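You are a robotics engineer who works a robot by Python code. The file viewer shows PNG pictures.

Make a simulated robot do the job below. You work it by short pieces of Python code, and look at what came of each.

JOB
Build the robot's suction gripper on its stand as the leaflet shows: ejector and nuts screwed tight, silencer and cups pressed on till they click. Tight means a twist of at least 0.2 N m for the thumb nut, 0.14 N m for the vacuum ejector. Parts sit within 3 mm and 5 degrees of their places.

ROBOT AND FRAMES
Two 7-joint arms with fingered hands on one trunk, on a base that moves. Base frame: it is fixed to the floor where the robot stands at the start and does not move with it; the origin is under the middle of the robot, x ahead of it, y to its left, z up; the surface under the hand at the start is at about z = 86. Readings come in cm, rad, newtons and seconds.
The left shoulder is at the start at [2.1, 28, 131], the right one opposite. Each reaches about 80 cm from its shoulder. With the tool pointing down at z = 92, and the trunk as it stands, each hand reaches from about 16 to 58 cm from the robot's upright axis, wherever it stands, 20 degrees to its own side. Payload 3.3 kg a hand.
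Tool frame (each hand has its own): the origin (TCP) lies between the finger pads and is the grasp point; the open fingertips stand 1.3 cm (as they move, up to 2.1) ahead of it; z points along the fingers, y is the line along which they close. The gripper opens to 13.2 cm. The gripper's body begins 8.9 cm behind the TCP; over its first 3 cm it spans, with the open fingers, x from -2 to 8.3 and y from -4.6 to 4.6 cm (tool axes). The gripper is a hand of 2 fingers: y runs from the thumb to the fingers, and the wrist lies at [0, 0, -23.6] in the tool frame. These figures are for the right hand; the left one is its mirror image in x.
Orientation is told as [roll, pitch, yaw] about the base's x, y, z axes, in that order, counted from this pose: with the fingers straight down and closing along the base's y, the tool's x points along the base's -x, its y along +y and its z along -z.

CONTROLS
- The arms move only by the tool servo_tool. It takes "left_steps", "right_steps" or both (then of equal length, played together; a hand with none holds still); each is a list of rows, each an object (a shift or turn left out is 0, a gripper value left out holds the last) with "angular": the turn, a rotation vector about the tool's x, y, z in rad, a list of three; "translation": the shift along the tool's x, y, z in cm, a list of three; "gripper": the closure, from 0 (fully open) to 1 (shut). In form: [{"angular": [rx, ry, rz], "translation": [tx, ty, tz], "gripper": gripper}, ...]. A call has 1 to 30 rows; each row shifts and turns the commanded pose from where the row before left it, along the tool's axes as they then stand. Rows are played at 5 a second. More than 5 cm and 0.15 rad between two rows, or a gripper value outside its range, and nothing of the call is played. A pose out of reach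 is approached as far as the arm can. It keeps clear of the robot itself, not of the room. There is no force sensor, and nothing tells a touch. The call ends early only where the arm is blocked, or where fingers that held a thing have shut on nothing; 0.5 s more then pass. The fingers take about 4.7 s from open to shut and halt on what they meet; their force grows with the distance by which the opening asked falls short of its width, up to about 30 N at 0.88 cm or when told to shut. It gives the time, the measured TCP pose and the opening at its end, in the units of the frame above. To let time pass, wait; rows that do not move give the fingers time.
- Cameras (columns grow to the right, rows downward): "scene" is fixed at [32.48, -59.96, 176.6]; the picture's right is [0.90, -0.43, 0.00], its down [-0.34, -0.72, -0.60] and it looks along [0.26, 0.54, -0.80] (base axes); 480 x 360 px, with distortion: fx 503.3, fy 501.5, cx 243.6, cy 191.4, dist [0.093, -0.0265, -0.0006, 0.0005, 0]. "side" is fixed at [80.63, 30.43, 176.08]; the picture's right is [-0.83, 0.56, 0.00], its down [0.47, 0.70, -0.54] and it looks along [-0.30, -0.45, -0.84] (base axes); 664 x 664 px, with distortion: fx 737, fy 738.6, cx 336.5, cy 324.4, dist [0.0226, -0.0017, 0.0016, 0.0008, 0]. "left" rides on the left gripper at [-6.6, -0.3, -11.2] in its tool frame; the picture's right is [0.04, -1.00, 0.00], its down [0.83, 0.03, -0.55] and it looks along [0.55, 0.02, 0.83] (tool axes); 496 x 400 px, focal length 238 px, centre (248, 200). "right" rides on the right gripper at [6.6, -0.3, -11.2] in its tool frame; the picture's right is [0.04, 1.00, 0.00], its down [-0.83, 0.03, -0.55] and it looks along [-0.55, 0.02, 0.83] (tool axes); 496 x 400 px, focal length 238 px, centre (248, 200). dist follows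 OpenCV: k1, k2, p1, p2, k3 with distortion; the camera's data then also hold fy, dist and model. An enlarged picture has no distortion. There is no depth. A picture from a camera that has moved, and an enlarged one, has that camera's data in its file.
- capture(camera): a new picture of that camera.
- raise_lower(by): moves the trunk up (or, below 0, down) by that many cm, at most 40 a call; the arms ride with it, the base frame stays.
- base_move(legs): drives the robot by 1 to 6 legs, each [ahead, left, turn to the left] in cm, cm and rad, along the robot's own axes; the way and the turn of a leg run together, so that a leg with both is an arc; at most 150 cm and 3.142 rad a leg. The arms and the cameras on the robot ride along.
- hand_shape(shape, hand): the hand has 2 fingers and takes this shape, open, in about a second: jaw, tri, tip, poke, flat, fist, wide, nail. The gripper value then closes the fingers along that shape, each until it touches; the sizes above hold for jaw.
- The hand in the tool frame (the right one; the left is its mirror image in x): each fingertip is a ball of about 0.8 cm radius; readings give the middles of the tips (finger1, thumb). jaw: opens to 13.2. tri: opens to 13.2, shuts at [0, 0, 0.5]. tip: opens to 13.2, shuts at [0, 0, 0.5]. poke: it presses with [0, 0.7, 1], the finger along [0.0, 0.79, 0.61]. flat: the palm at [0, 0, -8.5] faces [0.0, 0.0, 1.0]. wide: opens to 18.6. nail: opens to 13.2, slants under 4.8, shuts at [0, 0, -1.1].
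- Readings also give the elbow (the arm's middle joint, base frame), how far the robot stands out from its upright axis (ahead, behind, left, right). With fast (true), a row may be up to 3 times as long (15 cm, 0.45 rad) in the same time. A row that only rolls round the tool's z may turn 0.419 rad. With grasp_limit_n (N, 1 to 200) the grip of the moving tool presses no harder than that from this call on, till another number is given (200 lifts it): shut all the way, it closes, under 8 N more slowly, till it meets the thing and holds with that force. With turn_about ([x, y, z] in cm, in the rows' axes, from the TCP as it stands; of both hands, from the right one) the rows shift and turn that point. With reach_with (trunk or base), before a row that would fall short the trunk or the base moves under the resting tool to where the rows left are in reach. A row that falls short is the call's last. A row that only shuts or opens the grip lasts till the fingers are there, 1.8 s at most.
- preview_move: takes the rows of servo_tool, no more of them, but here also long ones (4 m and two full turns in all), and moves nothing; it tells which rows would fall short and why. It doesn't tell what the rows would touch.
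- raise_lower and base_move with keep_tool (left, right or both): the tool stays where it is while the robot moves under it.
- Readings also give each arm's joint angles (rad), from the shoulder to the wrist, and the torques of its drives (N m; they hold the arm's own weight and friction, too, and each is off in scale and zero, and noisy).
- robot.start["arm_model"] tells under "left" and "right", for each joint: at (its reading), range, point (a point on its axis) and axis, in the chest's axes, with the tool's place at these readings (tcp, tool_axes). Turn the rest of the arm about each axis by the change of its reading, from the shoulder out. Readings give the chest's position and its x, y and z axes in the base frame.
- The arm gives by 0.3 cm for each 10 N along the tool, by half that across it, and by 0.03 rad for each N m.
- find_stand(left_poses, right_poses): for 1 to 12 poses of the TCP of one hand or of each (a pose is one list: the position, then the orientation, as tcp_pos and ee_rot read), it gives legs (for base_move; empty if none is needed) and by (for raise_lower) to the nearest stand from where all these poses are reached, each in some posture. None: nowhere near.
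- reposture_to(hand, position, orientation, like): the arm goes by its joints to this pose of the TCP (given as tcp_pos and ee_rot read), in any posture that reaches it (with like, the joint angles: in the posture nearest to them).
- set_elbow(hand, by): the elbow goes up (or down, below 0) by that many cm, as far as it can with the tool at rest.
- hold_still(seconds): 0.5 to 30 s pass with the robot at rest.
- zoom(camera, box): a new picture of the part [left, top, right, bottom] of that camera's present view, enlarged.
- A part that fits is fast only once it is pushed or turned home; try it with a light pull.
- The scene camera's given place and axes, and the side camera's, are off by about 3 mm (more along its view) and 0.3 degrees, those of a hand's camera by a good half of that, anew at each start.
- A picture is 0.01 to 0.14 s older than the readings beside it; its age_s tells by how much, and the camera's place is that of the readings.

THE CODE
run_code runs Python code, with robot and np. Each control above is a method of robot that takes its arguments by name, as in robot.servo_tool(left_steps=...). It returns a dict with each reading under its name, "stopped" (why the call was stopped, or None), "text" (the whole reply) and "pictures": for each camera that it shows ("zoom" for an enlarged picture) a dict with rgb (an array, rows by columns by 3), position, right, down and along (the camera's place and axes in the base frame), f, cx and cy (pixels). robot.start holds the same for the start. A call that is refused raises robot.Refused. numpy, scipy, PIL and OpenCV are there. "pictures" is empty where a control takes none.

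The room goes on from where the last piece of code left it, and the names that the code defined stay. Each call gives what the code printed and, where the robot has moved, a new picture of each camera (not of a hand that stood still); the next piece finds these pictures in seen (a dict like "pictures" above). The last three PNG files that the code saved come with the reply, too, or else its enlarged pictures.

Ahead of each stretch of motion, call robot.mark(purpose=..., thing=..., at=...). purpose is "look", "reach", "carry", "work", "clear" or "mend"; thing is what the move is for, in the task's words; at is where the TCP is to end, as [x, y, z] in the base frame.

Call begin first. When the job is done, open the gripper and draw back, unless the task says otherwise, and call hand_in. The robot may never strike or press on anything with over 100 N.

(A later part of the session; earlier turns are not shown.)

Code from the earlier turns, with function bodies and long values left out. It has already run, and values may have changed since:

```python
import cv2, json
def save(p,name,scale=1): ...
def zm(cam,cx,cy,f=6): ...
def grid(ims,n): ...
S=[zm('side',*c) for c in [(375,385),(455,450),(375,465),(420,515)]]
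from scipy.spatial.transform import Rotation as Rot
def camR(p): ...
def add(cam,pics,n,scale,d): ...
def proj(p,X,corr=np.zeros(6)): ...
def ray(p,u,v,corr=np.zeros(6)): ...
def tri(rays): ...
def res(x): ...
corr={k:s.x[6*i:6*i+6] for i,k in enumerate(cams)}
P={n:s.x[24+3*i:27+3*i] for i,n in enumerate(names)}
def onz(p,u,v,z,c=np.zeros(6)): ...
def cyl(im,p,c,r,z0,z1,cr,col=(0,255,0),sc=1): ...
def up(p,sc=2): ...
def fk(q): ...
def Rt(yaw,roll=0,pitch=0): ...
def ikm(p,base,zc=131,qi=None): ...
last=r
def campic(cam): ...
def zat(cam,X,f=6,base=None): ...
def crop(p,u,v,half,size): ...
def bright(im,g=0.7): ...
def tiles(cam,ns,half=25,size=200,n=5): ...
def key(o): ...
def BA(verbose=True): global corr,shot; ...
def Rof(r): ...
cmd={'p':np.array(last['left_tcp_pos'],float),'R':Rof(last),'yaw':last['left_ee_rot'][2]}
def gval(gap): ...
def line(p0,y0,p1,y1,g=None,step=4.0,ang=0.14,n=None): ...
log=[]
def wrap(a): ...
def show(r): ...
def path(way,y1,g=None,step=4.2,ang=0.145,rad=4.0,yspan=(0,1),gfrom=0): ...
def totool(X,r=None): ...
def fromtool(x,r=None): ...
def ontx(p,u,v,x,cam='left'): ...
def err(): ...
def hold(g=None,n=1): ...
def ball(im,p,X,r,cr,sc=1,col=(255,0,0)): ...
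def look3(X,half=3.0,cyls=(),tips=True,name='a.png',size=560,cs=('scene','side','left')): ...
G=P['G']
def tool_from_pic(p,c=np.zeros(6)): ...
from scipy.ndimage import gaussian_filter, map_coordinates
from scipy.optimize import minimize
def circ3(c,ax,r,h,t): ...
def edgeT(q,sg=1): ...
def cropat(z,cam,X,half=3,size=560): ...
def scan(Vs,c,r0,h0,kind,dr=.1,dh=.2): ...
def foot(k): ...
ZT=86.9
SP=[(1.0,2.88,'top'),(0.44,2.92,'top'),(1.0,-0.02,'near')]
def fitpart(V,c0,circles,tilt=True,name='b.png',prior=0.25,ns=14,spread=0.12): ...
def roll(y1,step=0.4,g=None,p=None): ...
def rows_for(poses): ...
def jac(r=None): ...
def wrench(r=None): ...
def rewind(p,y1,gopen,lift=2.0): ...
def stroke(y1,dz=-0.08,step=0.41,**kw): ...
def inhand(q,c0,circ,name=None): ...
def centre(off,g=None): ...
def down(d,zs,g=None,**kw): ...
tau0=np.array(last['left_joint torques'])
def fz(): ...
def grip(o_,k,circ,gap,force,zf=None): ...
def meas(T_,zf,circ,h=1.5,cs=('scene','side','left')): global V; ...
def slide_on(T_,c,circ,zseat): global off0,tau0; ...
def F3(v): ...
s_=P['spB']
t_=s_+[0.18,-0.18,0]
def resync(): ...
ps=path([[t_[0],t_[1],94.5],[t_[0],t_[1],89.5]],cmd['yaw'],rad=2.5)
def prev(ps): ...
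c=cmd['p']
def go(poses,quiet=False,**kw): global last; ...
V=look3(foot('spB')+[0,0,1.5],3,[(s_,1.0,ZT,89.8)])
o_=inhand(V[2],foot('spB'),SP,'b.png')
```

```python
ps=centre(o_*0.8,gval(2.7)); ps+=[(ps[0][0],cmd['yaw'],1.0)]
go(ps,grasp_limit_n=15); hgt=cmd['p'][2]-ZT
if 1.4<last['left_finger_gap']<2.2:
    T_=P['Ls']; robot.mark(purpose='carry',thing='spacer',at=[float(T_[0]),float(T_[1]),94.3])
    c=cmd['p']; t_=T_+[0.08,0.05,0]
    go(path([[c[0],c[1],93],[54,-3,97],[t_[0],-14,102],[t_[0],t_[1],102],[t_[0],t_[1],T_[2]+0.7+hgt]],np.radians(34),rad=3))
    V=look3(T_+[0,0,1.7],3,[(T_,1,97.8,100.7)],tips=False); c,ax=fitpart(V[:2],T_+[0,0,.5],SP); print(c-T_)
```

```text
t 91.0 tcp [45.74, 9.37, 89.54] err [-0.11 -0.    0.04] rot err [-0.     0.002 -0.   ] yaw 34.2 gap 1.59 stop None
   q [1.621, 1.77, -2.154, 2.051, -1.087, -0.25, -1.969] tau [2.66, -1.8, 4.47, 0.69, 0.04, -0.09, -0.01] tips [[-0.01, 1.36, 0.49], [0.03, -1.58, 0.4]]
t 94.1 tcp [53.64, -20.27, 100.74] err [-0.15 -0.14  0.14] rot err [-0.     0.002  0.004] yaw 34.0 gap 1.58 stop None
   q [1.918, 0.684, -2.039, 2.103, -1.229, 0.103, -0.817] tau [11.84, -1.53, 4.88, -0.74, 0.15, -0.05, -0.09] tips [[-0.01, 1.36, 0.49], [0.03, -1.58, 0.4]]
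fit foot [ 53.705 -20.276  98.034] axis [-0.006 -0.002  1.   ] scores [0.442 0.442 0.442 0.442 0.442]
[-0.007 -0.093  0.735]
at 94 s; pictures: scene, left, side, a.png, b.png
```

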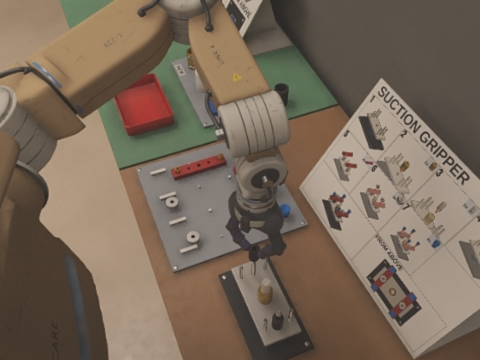

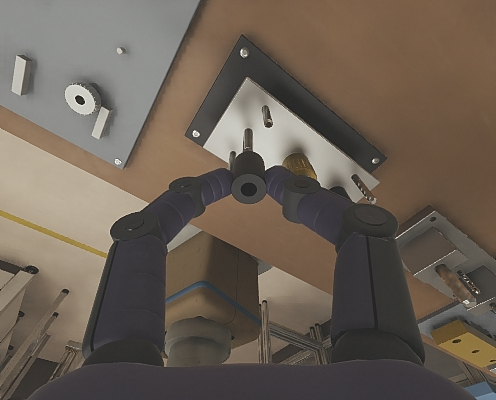

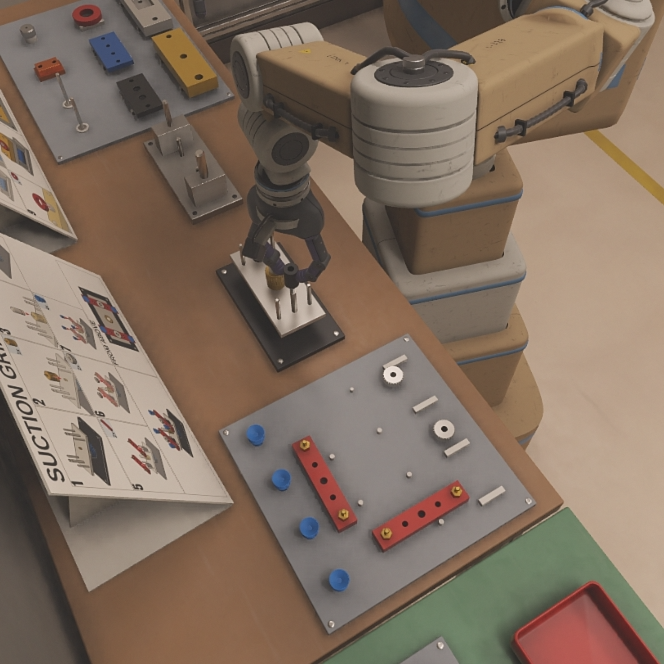

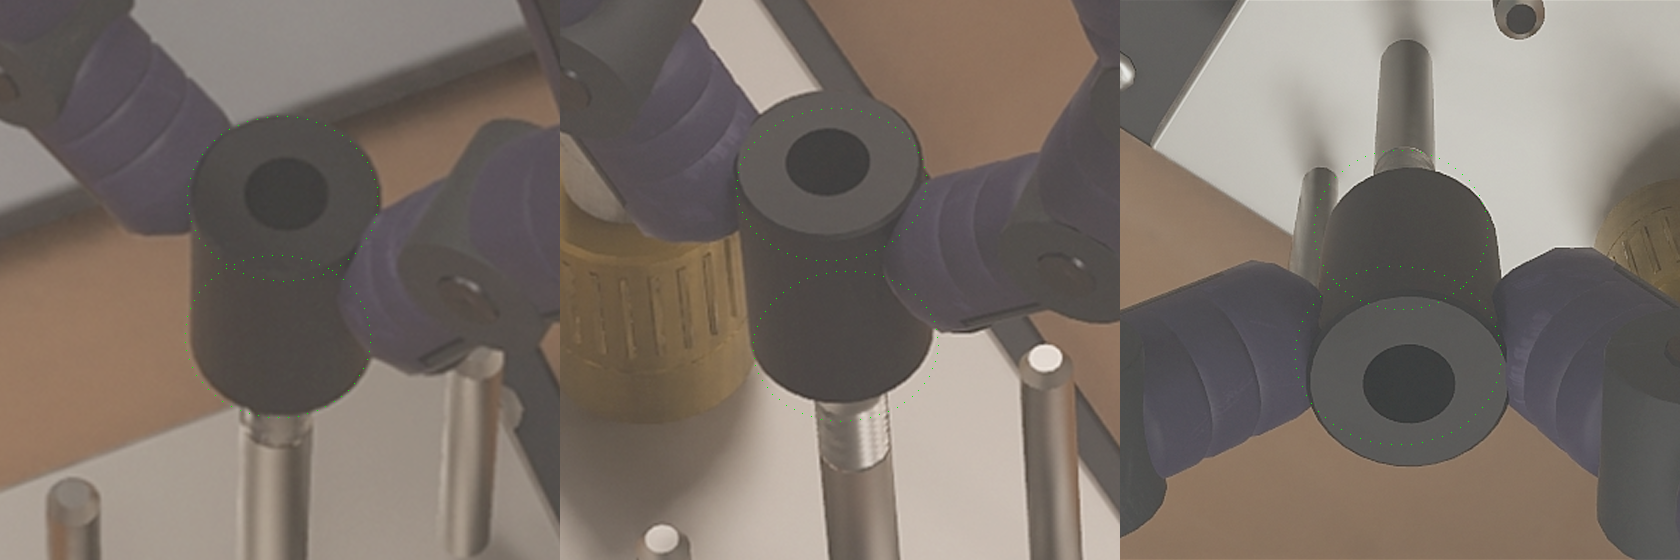

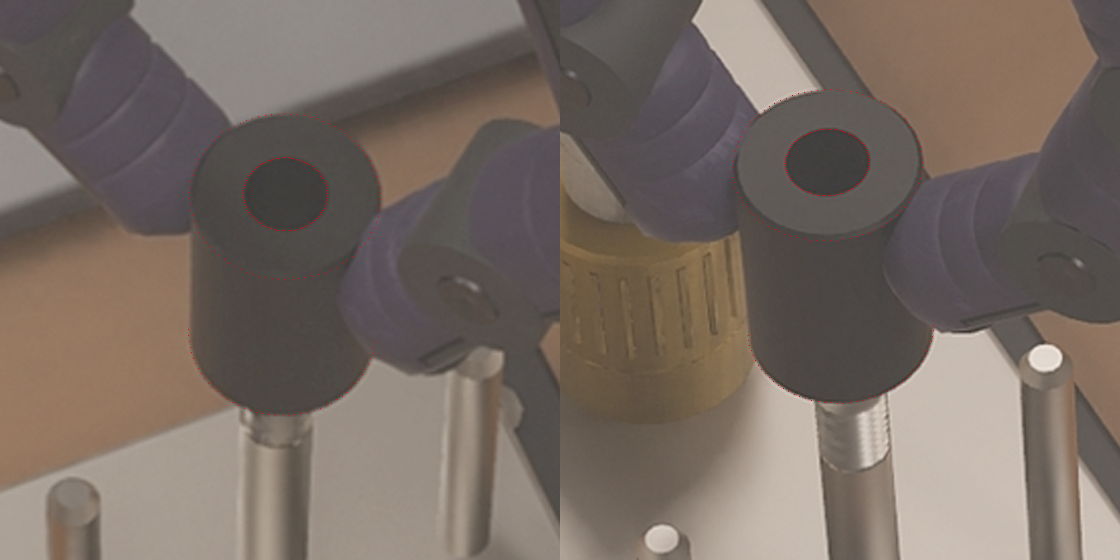

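```python
c,ax,g=slide_on(P['Ls'],c,SP,91.6)
```

```text
t 95.2 tcp [53.65, -20.19, 99.33] err [-0.15 -0.15  0.07] rot err [-0.     0.002  0.004] yaw 34.0 gap 1.58 stop None
   q [1.88, 0.686, -2.053, 2.093, -1.21, 0.063, -0.829] tau [11.49, -1.26, 4.83, -0.33, 0.1, -0.06, -0.05] tips [[-0.01, 1.36, 0.49], [0.03, -1.58, 0.4]]
wrench [ 0.064 -0.147  0.03 ]
fit foot [ 53.732 -20.139  96.724] axis [-0.007 -0.001  1.   ] scores [0.46 0.46 0.46 0.46 0.46]
rel [ 0.019  0.044 -0.575] give 0.025 F [ 0.024  0.156 -0.685]
t 96.9 tcp [53.69, -20.04, 94.31] err [-0.1   0.03  0.17] rot err [-0.001 -0.001  0.004] yaw 34.0 gap 1.58 stop None
   q [1.742, 0.663, -2.091, 2.016, -1.138, -0.061, -0.885] tau [10.58, -0.64, 4.26, -0.6, 0.03, 0.18, -0.16] tips [[-0.01, 1.36, 0.49], [0.03, -1.58, 0.4]]
wrench [-0.92   0.167 -0.08 ]
fit foot [ 53.762 -20.128  91.658] axis [-0.006 -0.     1.   ] scores [0.279 0.279 0.279 0.279 0.279]
rel [ 0.05   0.055 -5.641] give 0.083 F [-0.895  0.488 -2.363]
at 97 s; pictures: scene, left, side, a.png, b.png
```

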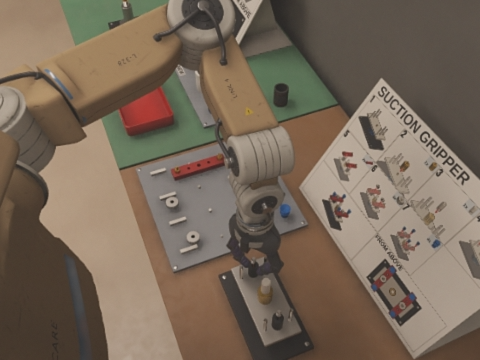

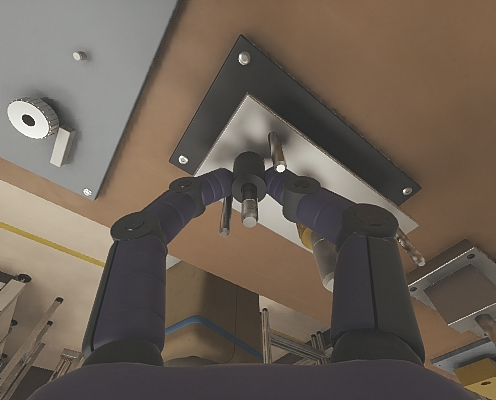

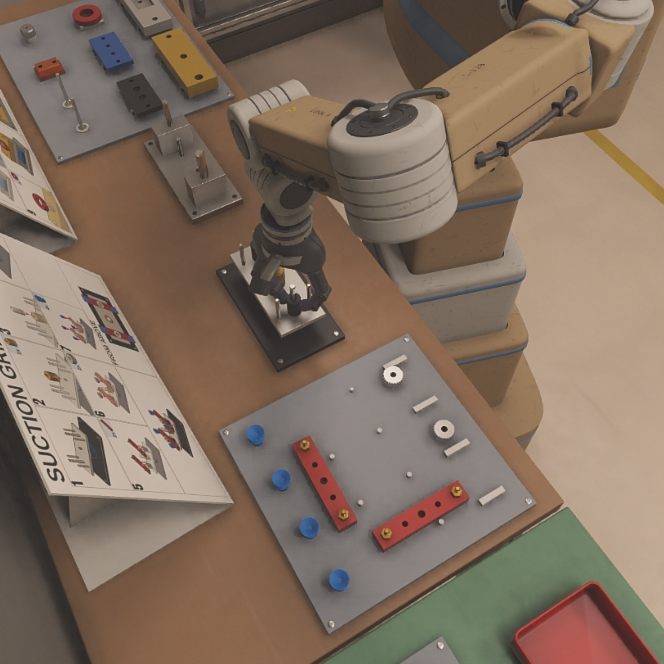

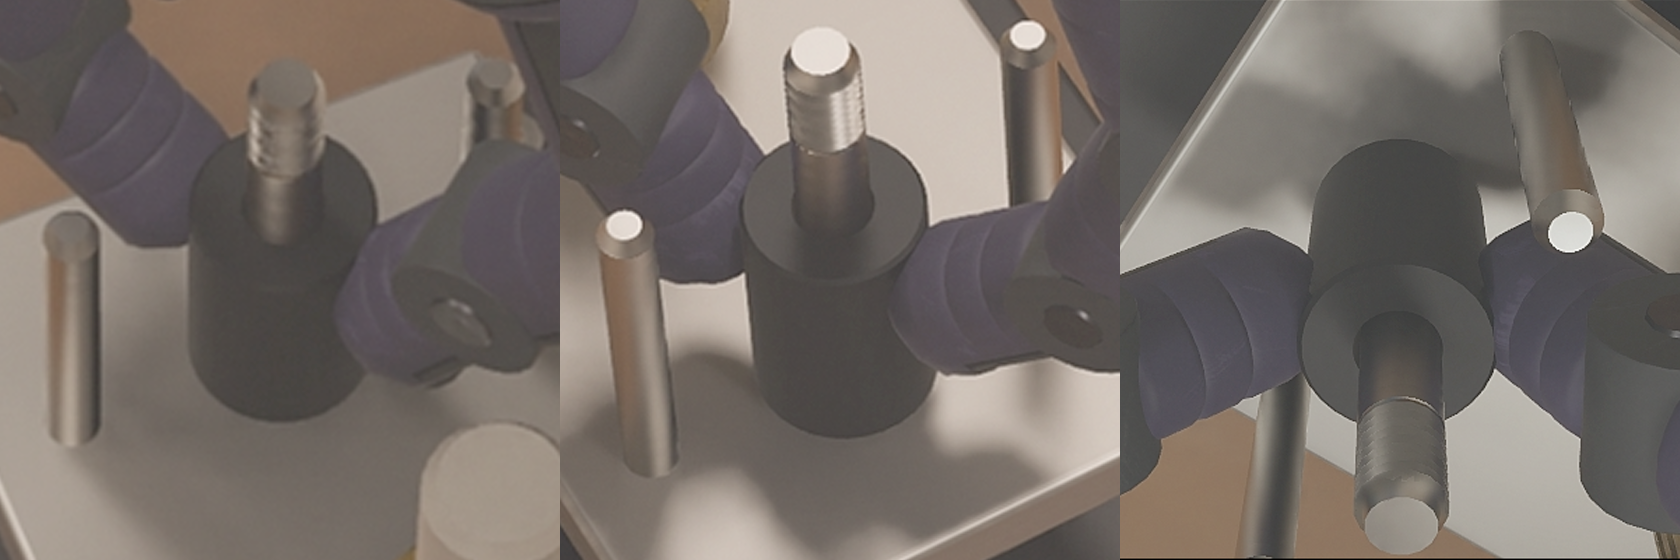

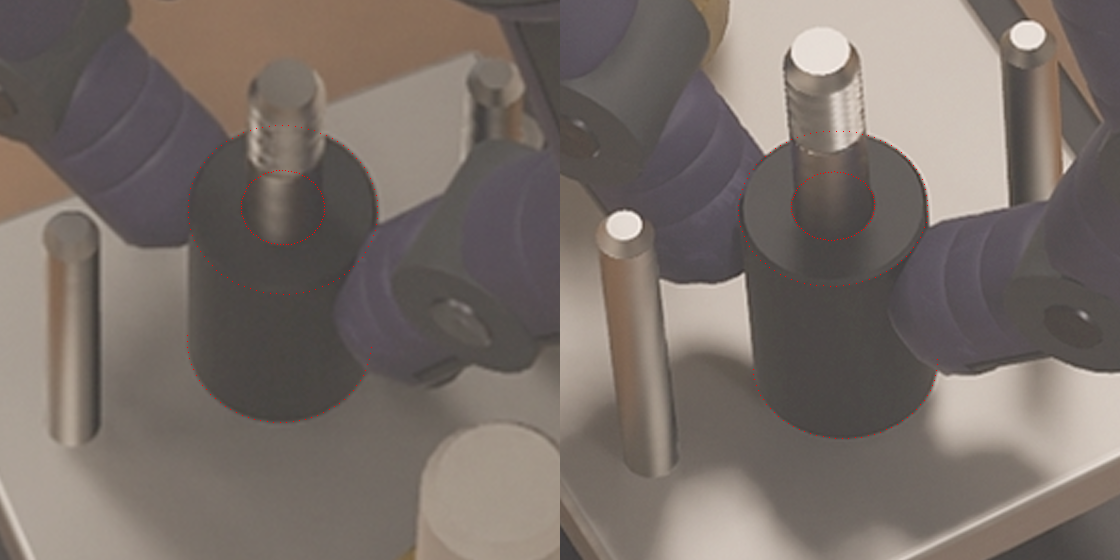

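```python
robot.mark(purpose='clear',thing='spacer',at=F3(np.r_[cmd['p'][:2],100]))
go(hold(gval(2.9)),quiet=True)
def ang2(a,b): return np.arctan2(*(P[b]-P[a])[[1,0]])
yb1=ang2('b1n0','b1n1'); yb2=ang2('b2n0','b2n1'); yS=ang2('Rs','Ls')-np.pi/2
print(np.degrees([yb1,yb2,yS,ang2('Rn','Rf'),ang2('Ln','Lf')]))
s_=P['b1h1']; robot.mark(purpose='reach',thing='red cross bar',at=F3(np.r_[s_[:2],88.3]))
c=cmd['p']; t_=s_+[0.17,-0.05,0]
go(path([[c[0],c[1],101.5],[c[0]+3,-12,100.5],[t_[0],t_[1],95],[t_[0],t_[1],89.3]],yb1,g=gval(3.4),rad=2.5,gfrom=0.2,yspan=(.22,.85)))
V=look3(s_,6,[(s_,.44,88.21,88.21),(P['cup1'],1.15,89.42,89.42)])
HC=[(0.44,0,'top')]; HO=[(0.345,0,'top')]; NT=[(0.21,0,'top')]
for k,ci in (('b1h1',HC),('b1h2',HO),('b1h0',HO)):
    q=look3(P[k],1.5,tips=False,name='b.png',cs=('left',),size=280)[0]; print(k,inhand(q,P[k],ci,'b.png'))
print(tool_from_pic(q))
```

```text
[84.712 -3.435 -3.385 -3.518 -3.462]
t 101.0 tcp [63.23, 1.52, 89.37] err [-0.13  0.11  0.07] rot err [0.002 0.002 0.001] yaw 84.7 gap 3.48 stop None
   q [1.655, 1.096, -2.208, 1.473, -1.009, 0.084, -0.918] tau [11.26, -0.82, 4.69, -0.98, 0.11, -0.05, 0.01] tips [[-0.06, 2.49, 0.43], [0.02, -2.61, 0.45]]
fit foot [63.069  1.835 89.034] axis [0. 0. 1.] scores [0.611 0.611 0.611 0.611 0.611]
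b1h1 [0.013 0.182 0.5  ]
fit foot [63.279  4.082 89.077] axis [-0.  0.  1.] scores [0.629 0.629 0.629 0.629 0.629]
b1h2 [-2.389  0.185  0.507]
fit foot [62.863 -0.379 89.055] axis [ 0. -0.  1.] scores [0.6 0.6 0.6 0.6 0.6]
b1h0 [2.41  0.181 0.493]
(array([63.179,  1.399, 89.362]), array([[-0.093, -0.996, -0.001],
       [-0.996,  0.093,  0.003],
       [-0.003,  0.001, -1.   ]]))
at 101 s; pictures: scene, left, side, a.png, b.png
```

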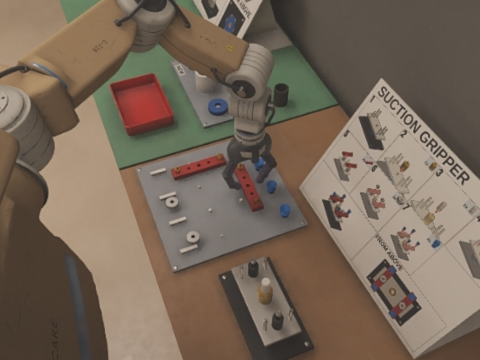

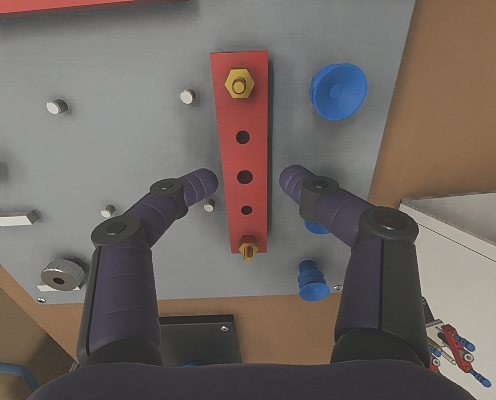

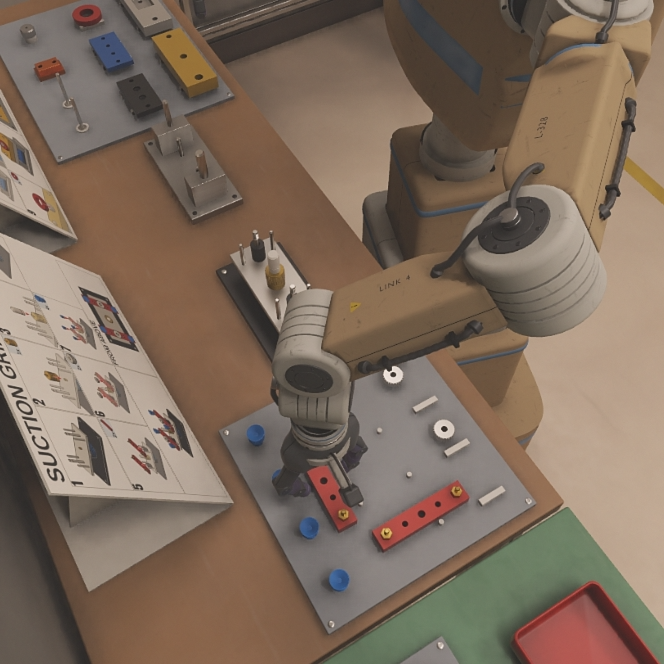

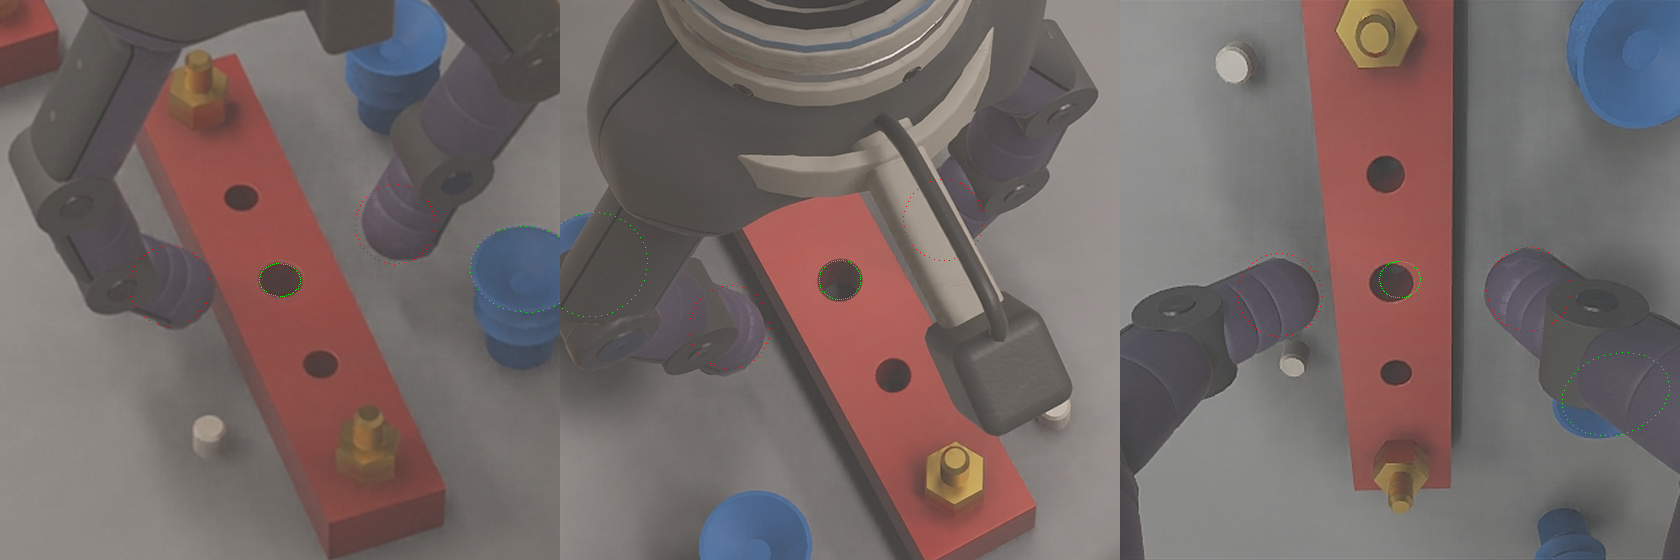

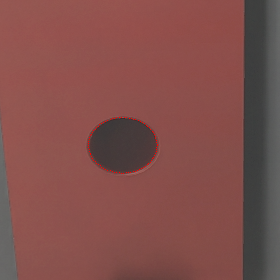

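```python
HC=[(0.47,0,'top')]; HO=[(0.365,0,'top')]
p=centre([0.0,0.18])[0][0]; y=cmd['yaw']
go([(p+[0,0,-.5],y,None),(p+[0,0,-.9],y,None),(p+[0,0,-1.07],y,None),(p+[0,0,-1.07],y,1.0)],grasp_limit_n=30); print(wrench())
V=look3(s_,4,[(s_,.47,88.21,88.21),(P['b1h0'],.365,88.21,88.21),(P['b1h2'],.365,88.21,88.21)])
Lf=zm('left',248,200,1.25); save(bright(Lf['rgb']),'c.png',2)
```

```text
t 103.8 tcp [63.16, 1.29, 88.2] err [-0.05 -0.13 -0.03] rot err [ 0.002 -0.     0.001] yaw 84.7 gap 2.35 stop None
   q [1.621, 1.089, -2.206, 1.466, -0.977, 0.073, -0.913] tau [11.51, -0.5, 4.79, -0.85, -0.1, -0.09, -0.06] tips [[0.01, 1.8, 0.35], [0.01, -1.67, 0.28]]
[-0.235  0.507  0.02 ]
at 104 s; pictures: scene, left, side, a.png, c.png
```

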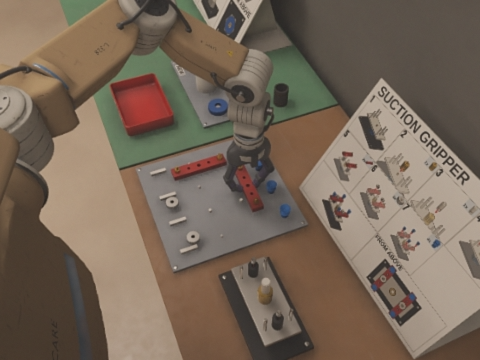

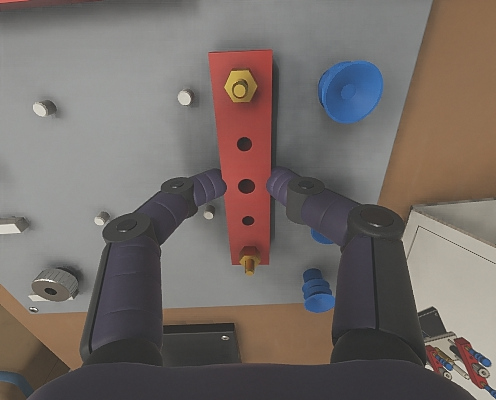

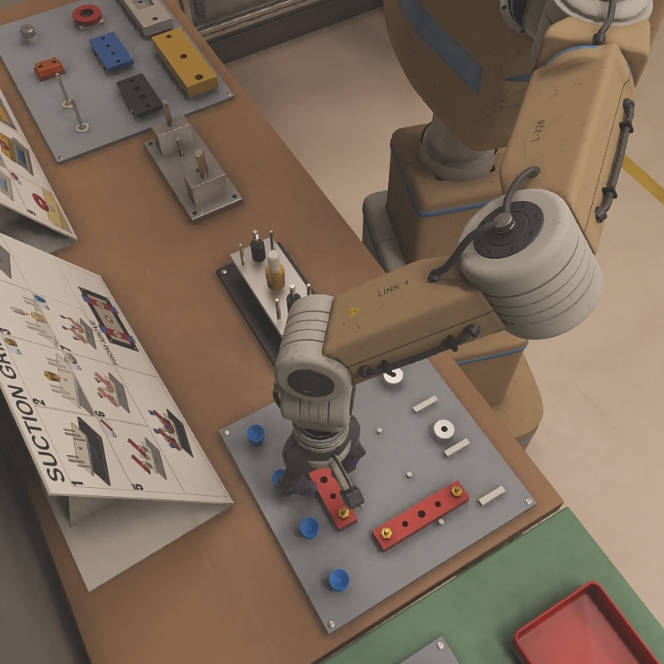

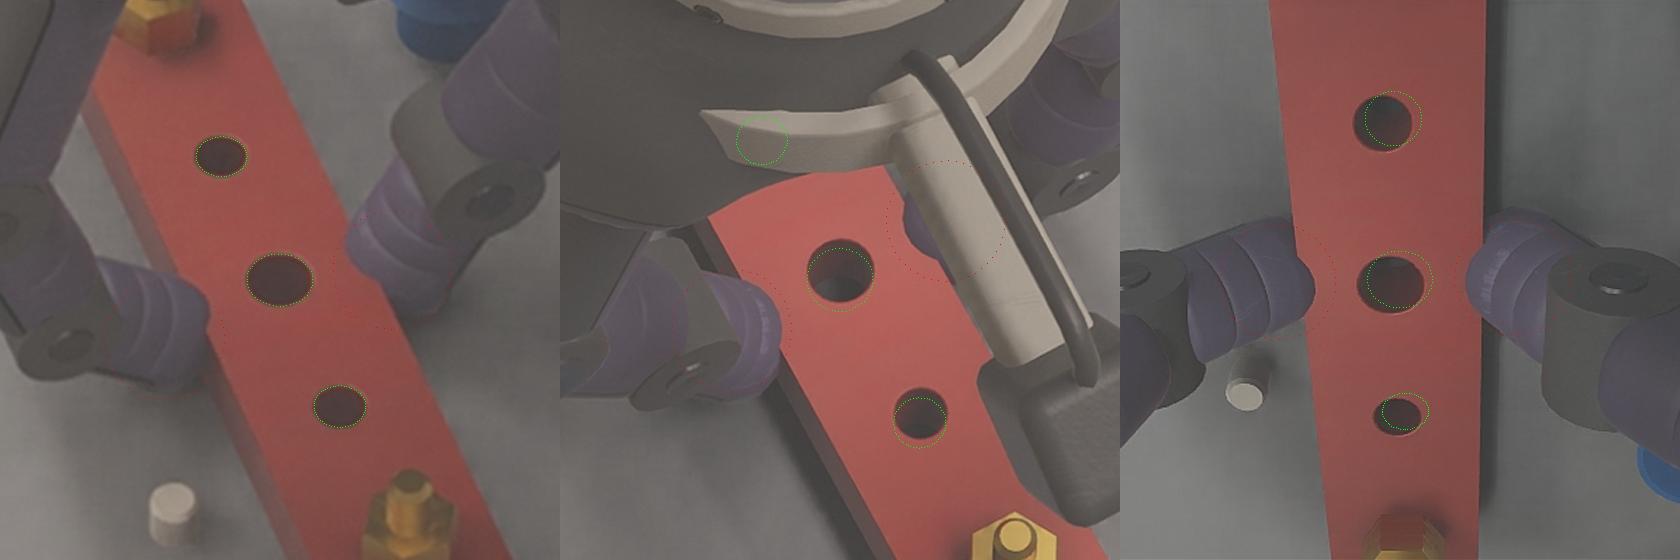

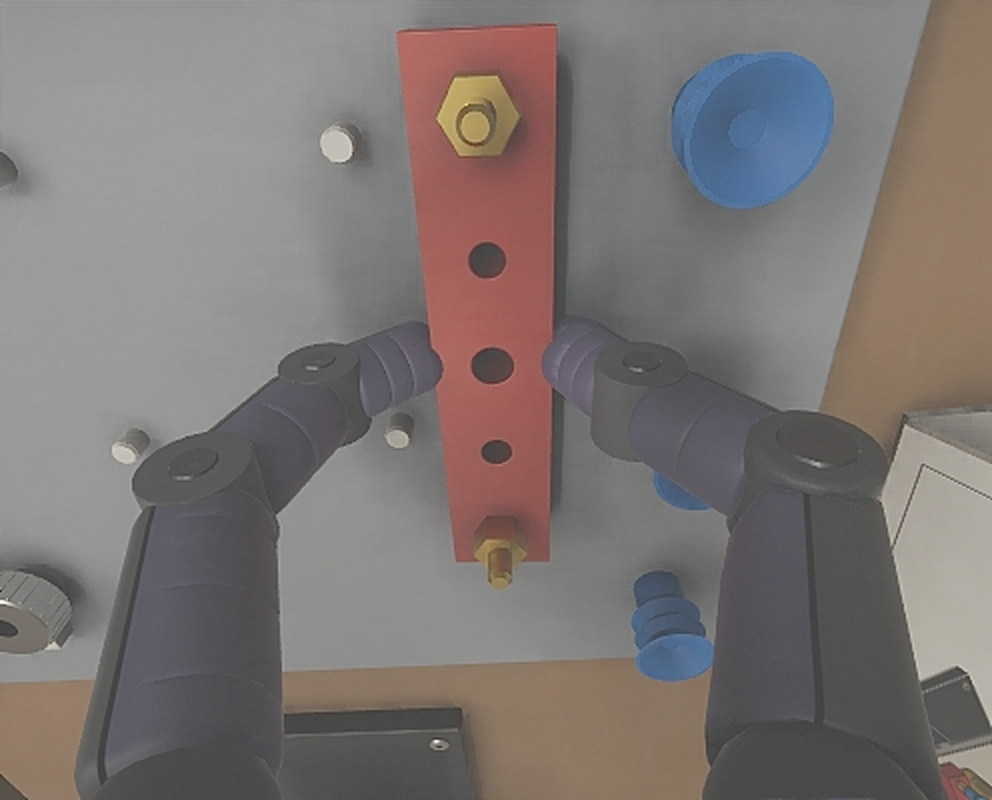

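```python
T_=P['Rs']; robot.mark(purpose='carry',thing='red cross bar',at=[float(T_[0]),float(T_[1]),95.8])
c=cmd['p']; go(path([[c[0],c[1],92.5]],cmd['yaw']))
def barfit(c0,yaw0,cs=('scene','side','left'),name='b.png'):
    # pose of the bar's top face centre, from its holes, nipples and top edges
    Vb=look3(c0,7,tips=False,size=840,cs=cs,name='a.png'); t=np.linspace(0,2*np.pi,36,endpoint=False); n0=np.c_[np.cos(t),np.sin(t),0*t]; L=[];Tg=[]
    for x_,r,h in [(0,.47,0),(2.4,.365,0),(-2.4,.365,0),(5.1,.21,1.66),(-5.1,.21,1.66)]: L.append(r*n0+[x_,0,h]);Tg.append(np.cross([0,0,1],n0))
    xs=np.linspace(-6.1,6.1,50); ys=np.linspace(-1.1,1.1,16)
    for sg in (1,-1):
        L+=[np.c_[xs,0*xs+sg*BW,0*xs],np.c_[0*ys+sg*BL,ys,0*ys]];Tg+=[np.tile([1.,0,0],(50,1)),np.tile([0,1.,0],(16,1))]
    L=np.vstack(L);Tg=np.vstack(Tg); Rz=Rot.from_euler('z',yaw0).as_matrix(); D=[]
    for q in Vb:
        cr=corr[q['cam']]; R=camR(q); pos=np.array(q['position'])+R@cr[:3]; R=R@Rot.from_rotvec(cr[3:]).as_matrix()
        u=proj(q,c0+L@Rz.T,cr); tg=proj(q,c0+(L+.01*Tg)@Rz.T,cr)-u; n=np.c_[tg[:,1],-tg[:,0]]; n/=np.linalg.norm(n,axis=1)[:,None]
        T=edgeT(q,0.01); T=np.array([T[0]-T[2],2*T[1]])
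        D.append((q,pos,R,np.array([n[:,0]**2-n[:,1]**2,2*n[:,0]*n[:,1]]),{sg:gaussian_filter(T,(0,sg,sg)) for sg in (8,4,1.2)}))
    def pts(x,d):
        q,pos,R=d[:3]; Rb=Rz@Rot.from_rotvec(x[3:6]/[2,5,5]).as_matrix()
        w=(x[:3]+L@Rb.T-pos-(x[6:9] if q['cam']=='left' else 0))@R; return np.c_[q['cx']+q['f']*w[:,0]/w[:,2],q['cy']+q['f']*w[:,1]/w[:,2]]
    def cost(x,sg):
        s=0
        for d in D:
            u=pts(x,d); s+=sum(np.mean(map_coordinates(d[4][sg][k],[u[:,1]-.5,u[:,0]-.5],order=1)*d[3][k]) for k in (0,1))
        return -s/len(D)+0.01*np.sum((x[:3]-c0)**2)+0.01*np.sum(x[3:6]**2)+0.03*np.sum(x[6:]**2)
    rs=np.random.RandomState(0); out=[]
    for k in range(6):
        x=np.r_[c0,np.zeros(6)]+(k>0)*rs.randn(9)*0.1
        for sg in (8,4,1.2): o=minimize(cost,x,args=(sg,),method='L-BFGS-B',options={'eps':1e-3,'maxiter':60}); x=o.x
        out.append((o.fun,x))
    out.sort(key=lambda a:a[0]); x=out[0][1]; ims=[]
    for d in D:
        im=bright(d[0]['rgb'],.75)
        for k in pts(x,d): cv2.circle(im,(int(k[0]),int(k[1])),1,(0,255,0),-1)
        ims.append(im)
    save(grid(ims,len(ims)),name,0.7); rv=x[3:6]/[2,5,5]
    print('bar top centre',x[:3],'roll,pitch,dyaw deg',np.degrees(rv),'cam shift',x[6:],np.round([-o[0] for o in out],3)); return x[:3],rv
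BW=1.2; 
cs_=[onz(S[3],u-664,v-664,88.21,corr['side']) for u,v in [(707,1092),(777,1204),(1295,891),(1223,787)]]
print(np.linalg.norm(cs_[0]-cs_[1]),np.linalg.norm(cs_[2]-cs_[3]),np.linalg.norm(cs_[0]-cs_[3]),np.linalg.norm(cs_[1]-cs_[2]))
BL=(np.linalg.norm(cs_[0]-cs_[3])+np.linalg.norm(cs_[1]-cs_[2]))/4; BW=(np.linalg.norm(cs_[0]-cs_[1])+np.linalg.norm(cs_[2]-cs_[3]))/4
cb,rv=barfit(np.r_[s_[:2],92.55],cmd['yaw'])
```

```text
t 105.0 tcp [63.07, 1.32, 92.76] err [-0.14 -0.1   0.26] rot err [ 0.002 -0.     0.001] yaw 84.7 gap 2.35 stop None
   q [1.747, 1.145, -2.176, 1.546, -1.122, 0.075, -0.909] tau [10.83, -1.79, 5.61, -1.2, -0.04, 0.04, -0.06] tips [[0.01, 1.8, 0.35], [0.01, -1.67, 0.28]]
2.5792020884792706 2.5612622432725245 12.559604135297727 12.51817204385191
bar top centre [63.096  1.423 92.655] roll,pitch,dyaw deg [-1.161 -0.084 -0.038] cam shift [0.056 0.123 0.043] [0.405 0.405 0.405 0.405 0.405 0.405]
at 105 s; pictures: scene, left, side, b.png
```

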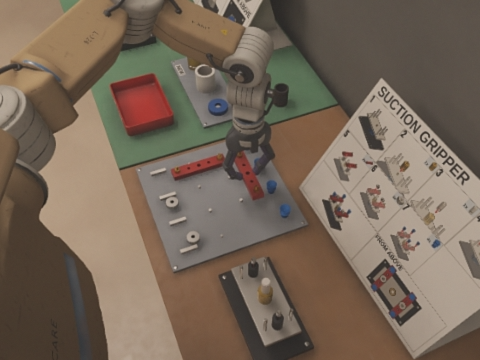

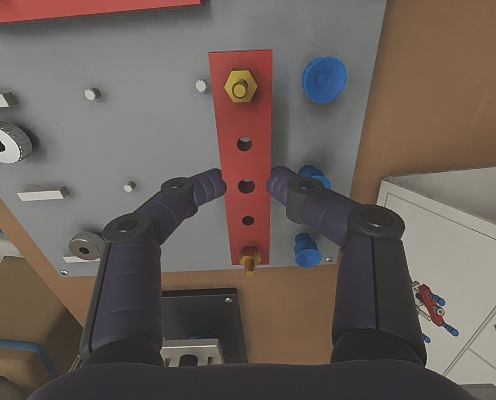

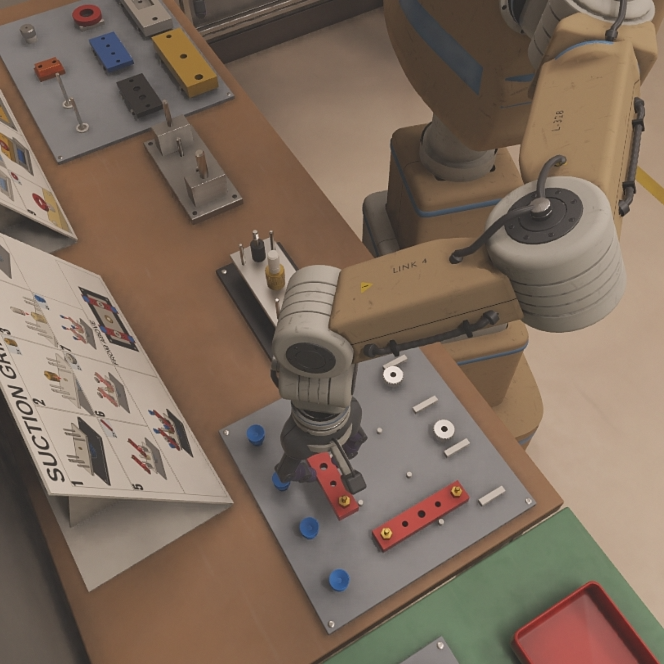

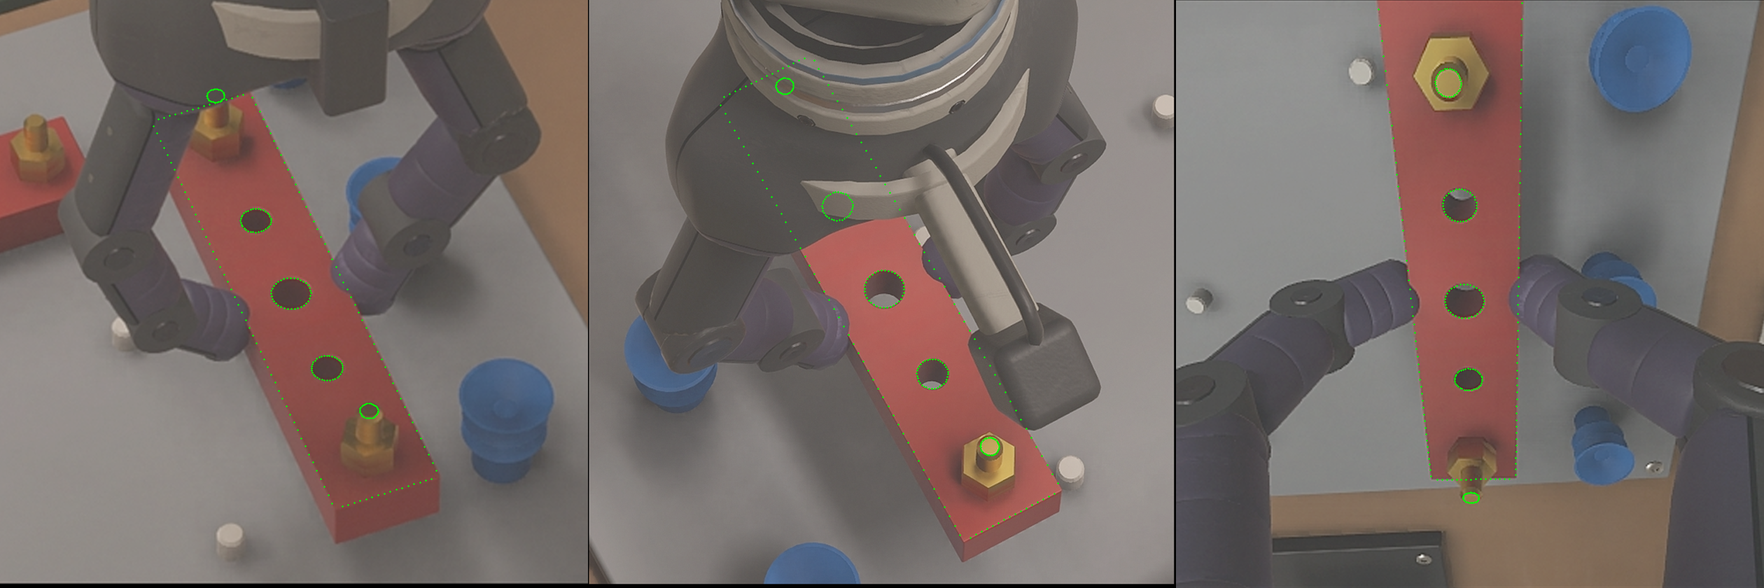

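```python
c=cmd['p']; t_=T_+[0.04,0.05,0]; yR=yS+np.pi-0.001
go(path([[59,-10,101.5],[t_[0],t_[1],101.8],[t_[0],t_[1],99.05]],yR,rad=2.5,yspan=(0.06,.85)))
cb,rv=barfit(np.r_[T_[:2],99.15],yR); print(cb-T_)
```

```text
t 109.3 tcp [52.85, -30.96, 99.07] err [-0.27 -0.06  0.02] rot err [0.001 0.006 0.001] yaw 176.6 gap 2.35 stop None
   q [1.831, 0.318, -1.998, 1.841, -1.175, 0.145, 1.794] tau [13.48, -0.33, 6.06, -1.18, 0.06, 0.06, -0.1] tips [[0.01, 1.8, 0.35], [0.01, -1.67, 0.28]]
bar top centre [ 52.974 -30.978  99.043] roll,pitch,dyaw deg [-1.704 -0.206 -0.129] cam shift [ 0.058  0.009 -0.042] [0.352 0.352 0.352 0.352 0.351 0.351]
[-0.101 -0.023  1.751]
at 109 s; pictures: scene, left, side, b.png
```

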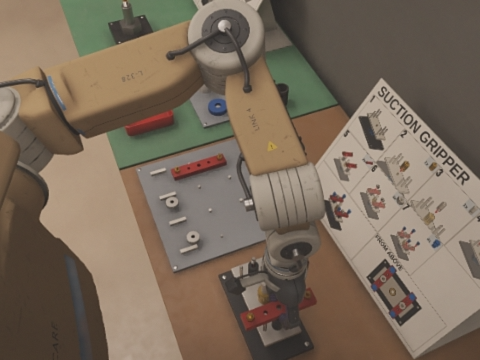

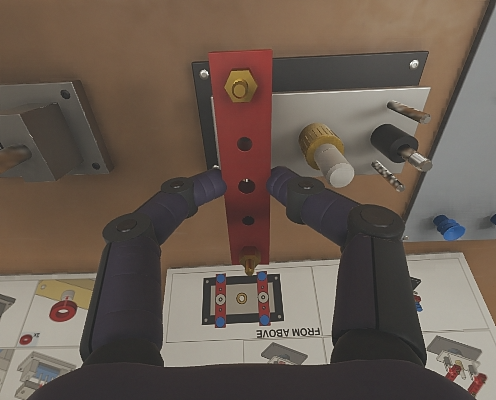

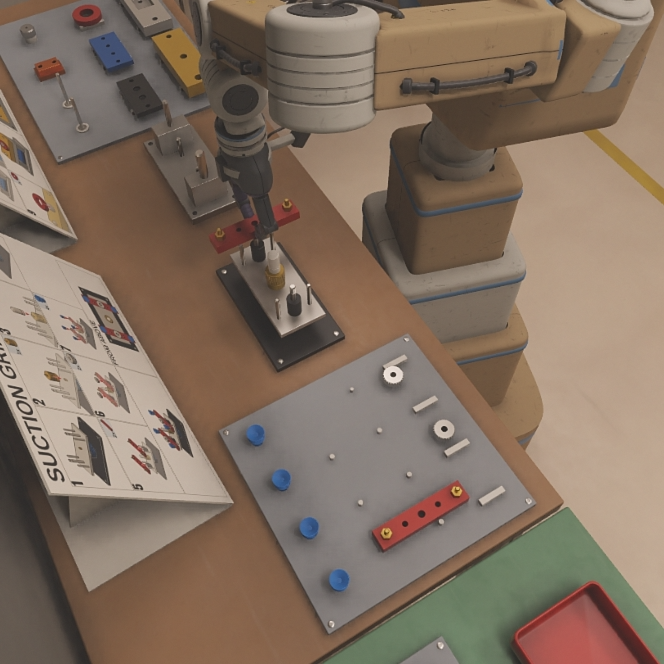

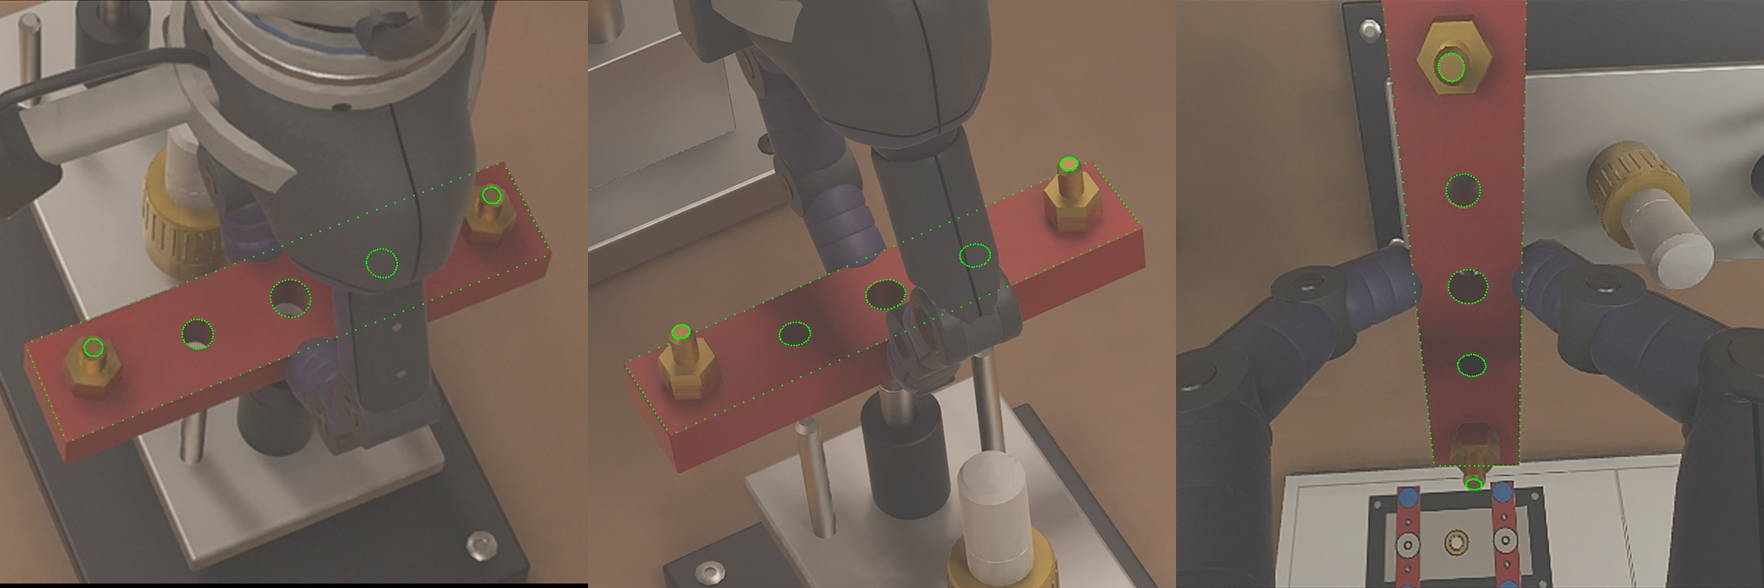

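```python
def bar_on(T_,cb,rv,yw):
    global tau0
    off=cmd['p'][2]-cb[2]; tau0=np.array(last['left_joint torques'])
    def mid(cb,rv): return cb+Rot.from_euler('z',yw).apply(Rot.from_rotvec(rv).apply([0,0,-0.9]))
    h=cb[2]-1.3-T_[2]
    down(T_-mid(cb,rv),[h*.3,h*.8,h+.25,h+.6,h+.95])
    cb,rv=barfit(np.r_[T_[:2],cmd['p'][2]-off],yw); g=off-(cmd['p'][2]-cb[2]); print(cb-T_,'give',g,fz())
    if g>0.15: return cb,rv
    h=cb[2]-1.3-95.89
    down(T_-mid(cb,rv),[h*.5,h+.1,h+.35,h+.55])
    cb,rv=barfit(np.r_[T_[:2],cmd['p'][2]-off],yw); g=off-(cmd['p'][2]-cb[2]); print(cb-T_,'give',g,fz())
    if g>0.15: return cb,rv
    h=cb[2]-95.87
    down((T_-mid(cb,rv))*.5,[h*.4,h*.75,h])
    cb,rv=barfit(np.r_[T_[:2],cmd['p'][2]-off],yw); g=off-(cmd['p'][2]-cb[2]); print(cb-T_,'give',g,fz())
    return cb,rv
cb,rv=bar_on(T_,cb,rv,yR)
V=look3(np.r_[G[:2],98]+[0,-1,0],3,tips=False,name='c.png')
```

```text
t 110.7 tcp [53.02, -30.96, 97.81] err [-0.2  -0.05  0.16] rot err [0.001 0.006 0.001] yaw 176.6 gap 2.35 stop None
   q [1.798, 0.311, -2.014, 1.815, -1.161, 0.12, 1.775] tau [13.44, 0.0, 4.73, -1.19, -0.14, -0.41, -0.07] tips [[0.01, 1.8, 0.35], [0.01, -1.67, 0.28]]
wrench [1.682 0.219 0.01 ]
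bar top centre [ 53.161 -31.044  97.752] roll,pitch,dyaw deg [-1.498 -0.478 -0.138] cam shift [0.073 0.011 0.122] [0.355 0.355 0.355 0.355 0.355 0.355]
[ 0.085 -0.089  0.46 ] give 0.10961692182553406 [ 2.066  0.159 -3.665]
t 111.9 tcp [53.02, -30.92, 96.71] err [-0.12 -0.08  0.17] rot err [0.001 0.006 0.001] yaw 176.6 gap 2.35 stop None
   q [1.772, 0.307, -2.025, 1.806, -1.148, 0.093, 1.772] tau [14.58, -0.12, 5.56, -1.26, 0.03, 0.13, -0.09] tips [[0.01, 1.8, 0.35], [0.01, -1.71, 0.42]]
wrench [-0.669  0.282 -0.01 ]
bar top centre [ 53.072 -30.979  96.579] roll,pitch,dyaw deg [-1.316 -0.22  -0.1  ] cam shift [ 0.083  0.038 -0.022] [0.319 0.319 0.319 0.319 0.319 0.319]
[-0.003 -0.024 -0.713] give 0.04880749441767307 [-0.193  0.211  1.149]
t 112.7 tcp [53.2, -30.88, 96.0] err [ 0.06 -0.04  0.17] rot err [0.003 0.008 0.001] yaw 176.6 gap 2.35 stop None
   q [1.756, 0.305, -2.03, 1.796, -1.141, 0.082, 1.761] tau [12.92, -0.73, 4.84, -1.39, 0.08, -0.1, -0.09] tips [[0.01, 1.8, 0.35], [0.01, -1.71, 0.42]]
wrench [ 0.23  -0.124 -0.01 ]
bar top centre [ 53.111 -30.917  96.013] roll,pitch,dyaw deg [-1.075 -0.345 -0.122] cam shift [ 0.034  0.123 -0.122] [0.31 0.31 0.31 0.31 0.31 0.31]
[ 0.036  0.038 -1.28 ] give 0.19142470935116762 [ 0.667 -0.209 -3.978]
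at 113 s; pictures: scene, left, side, b.png, c.png
```

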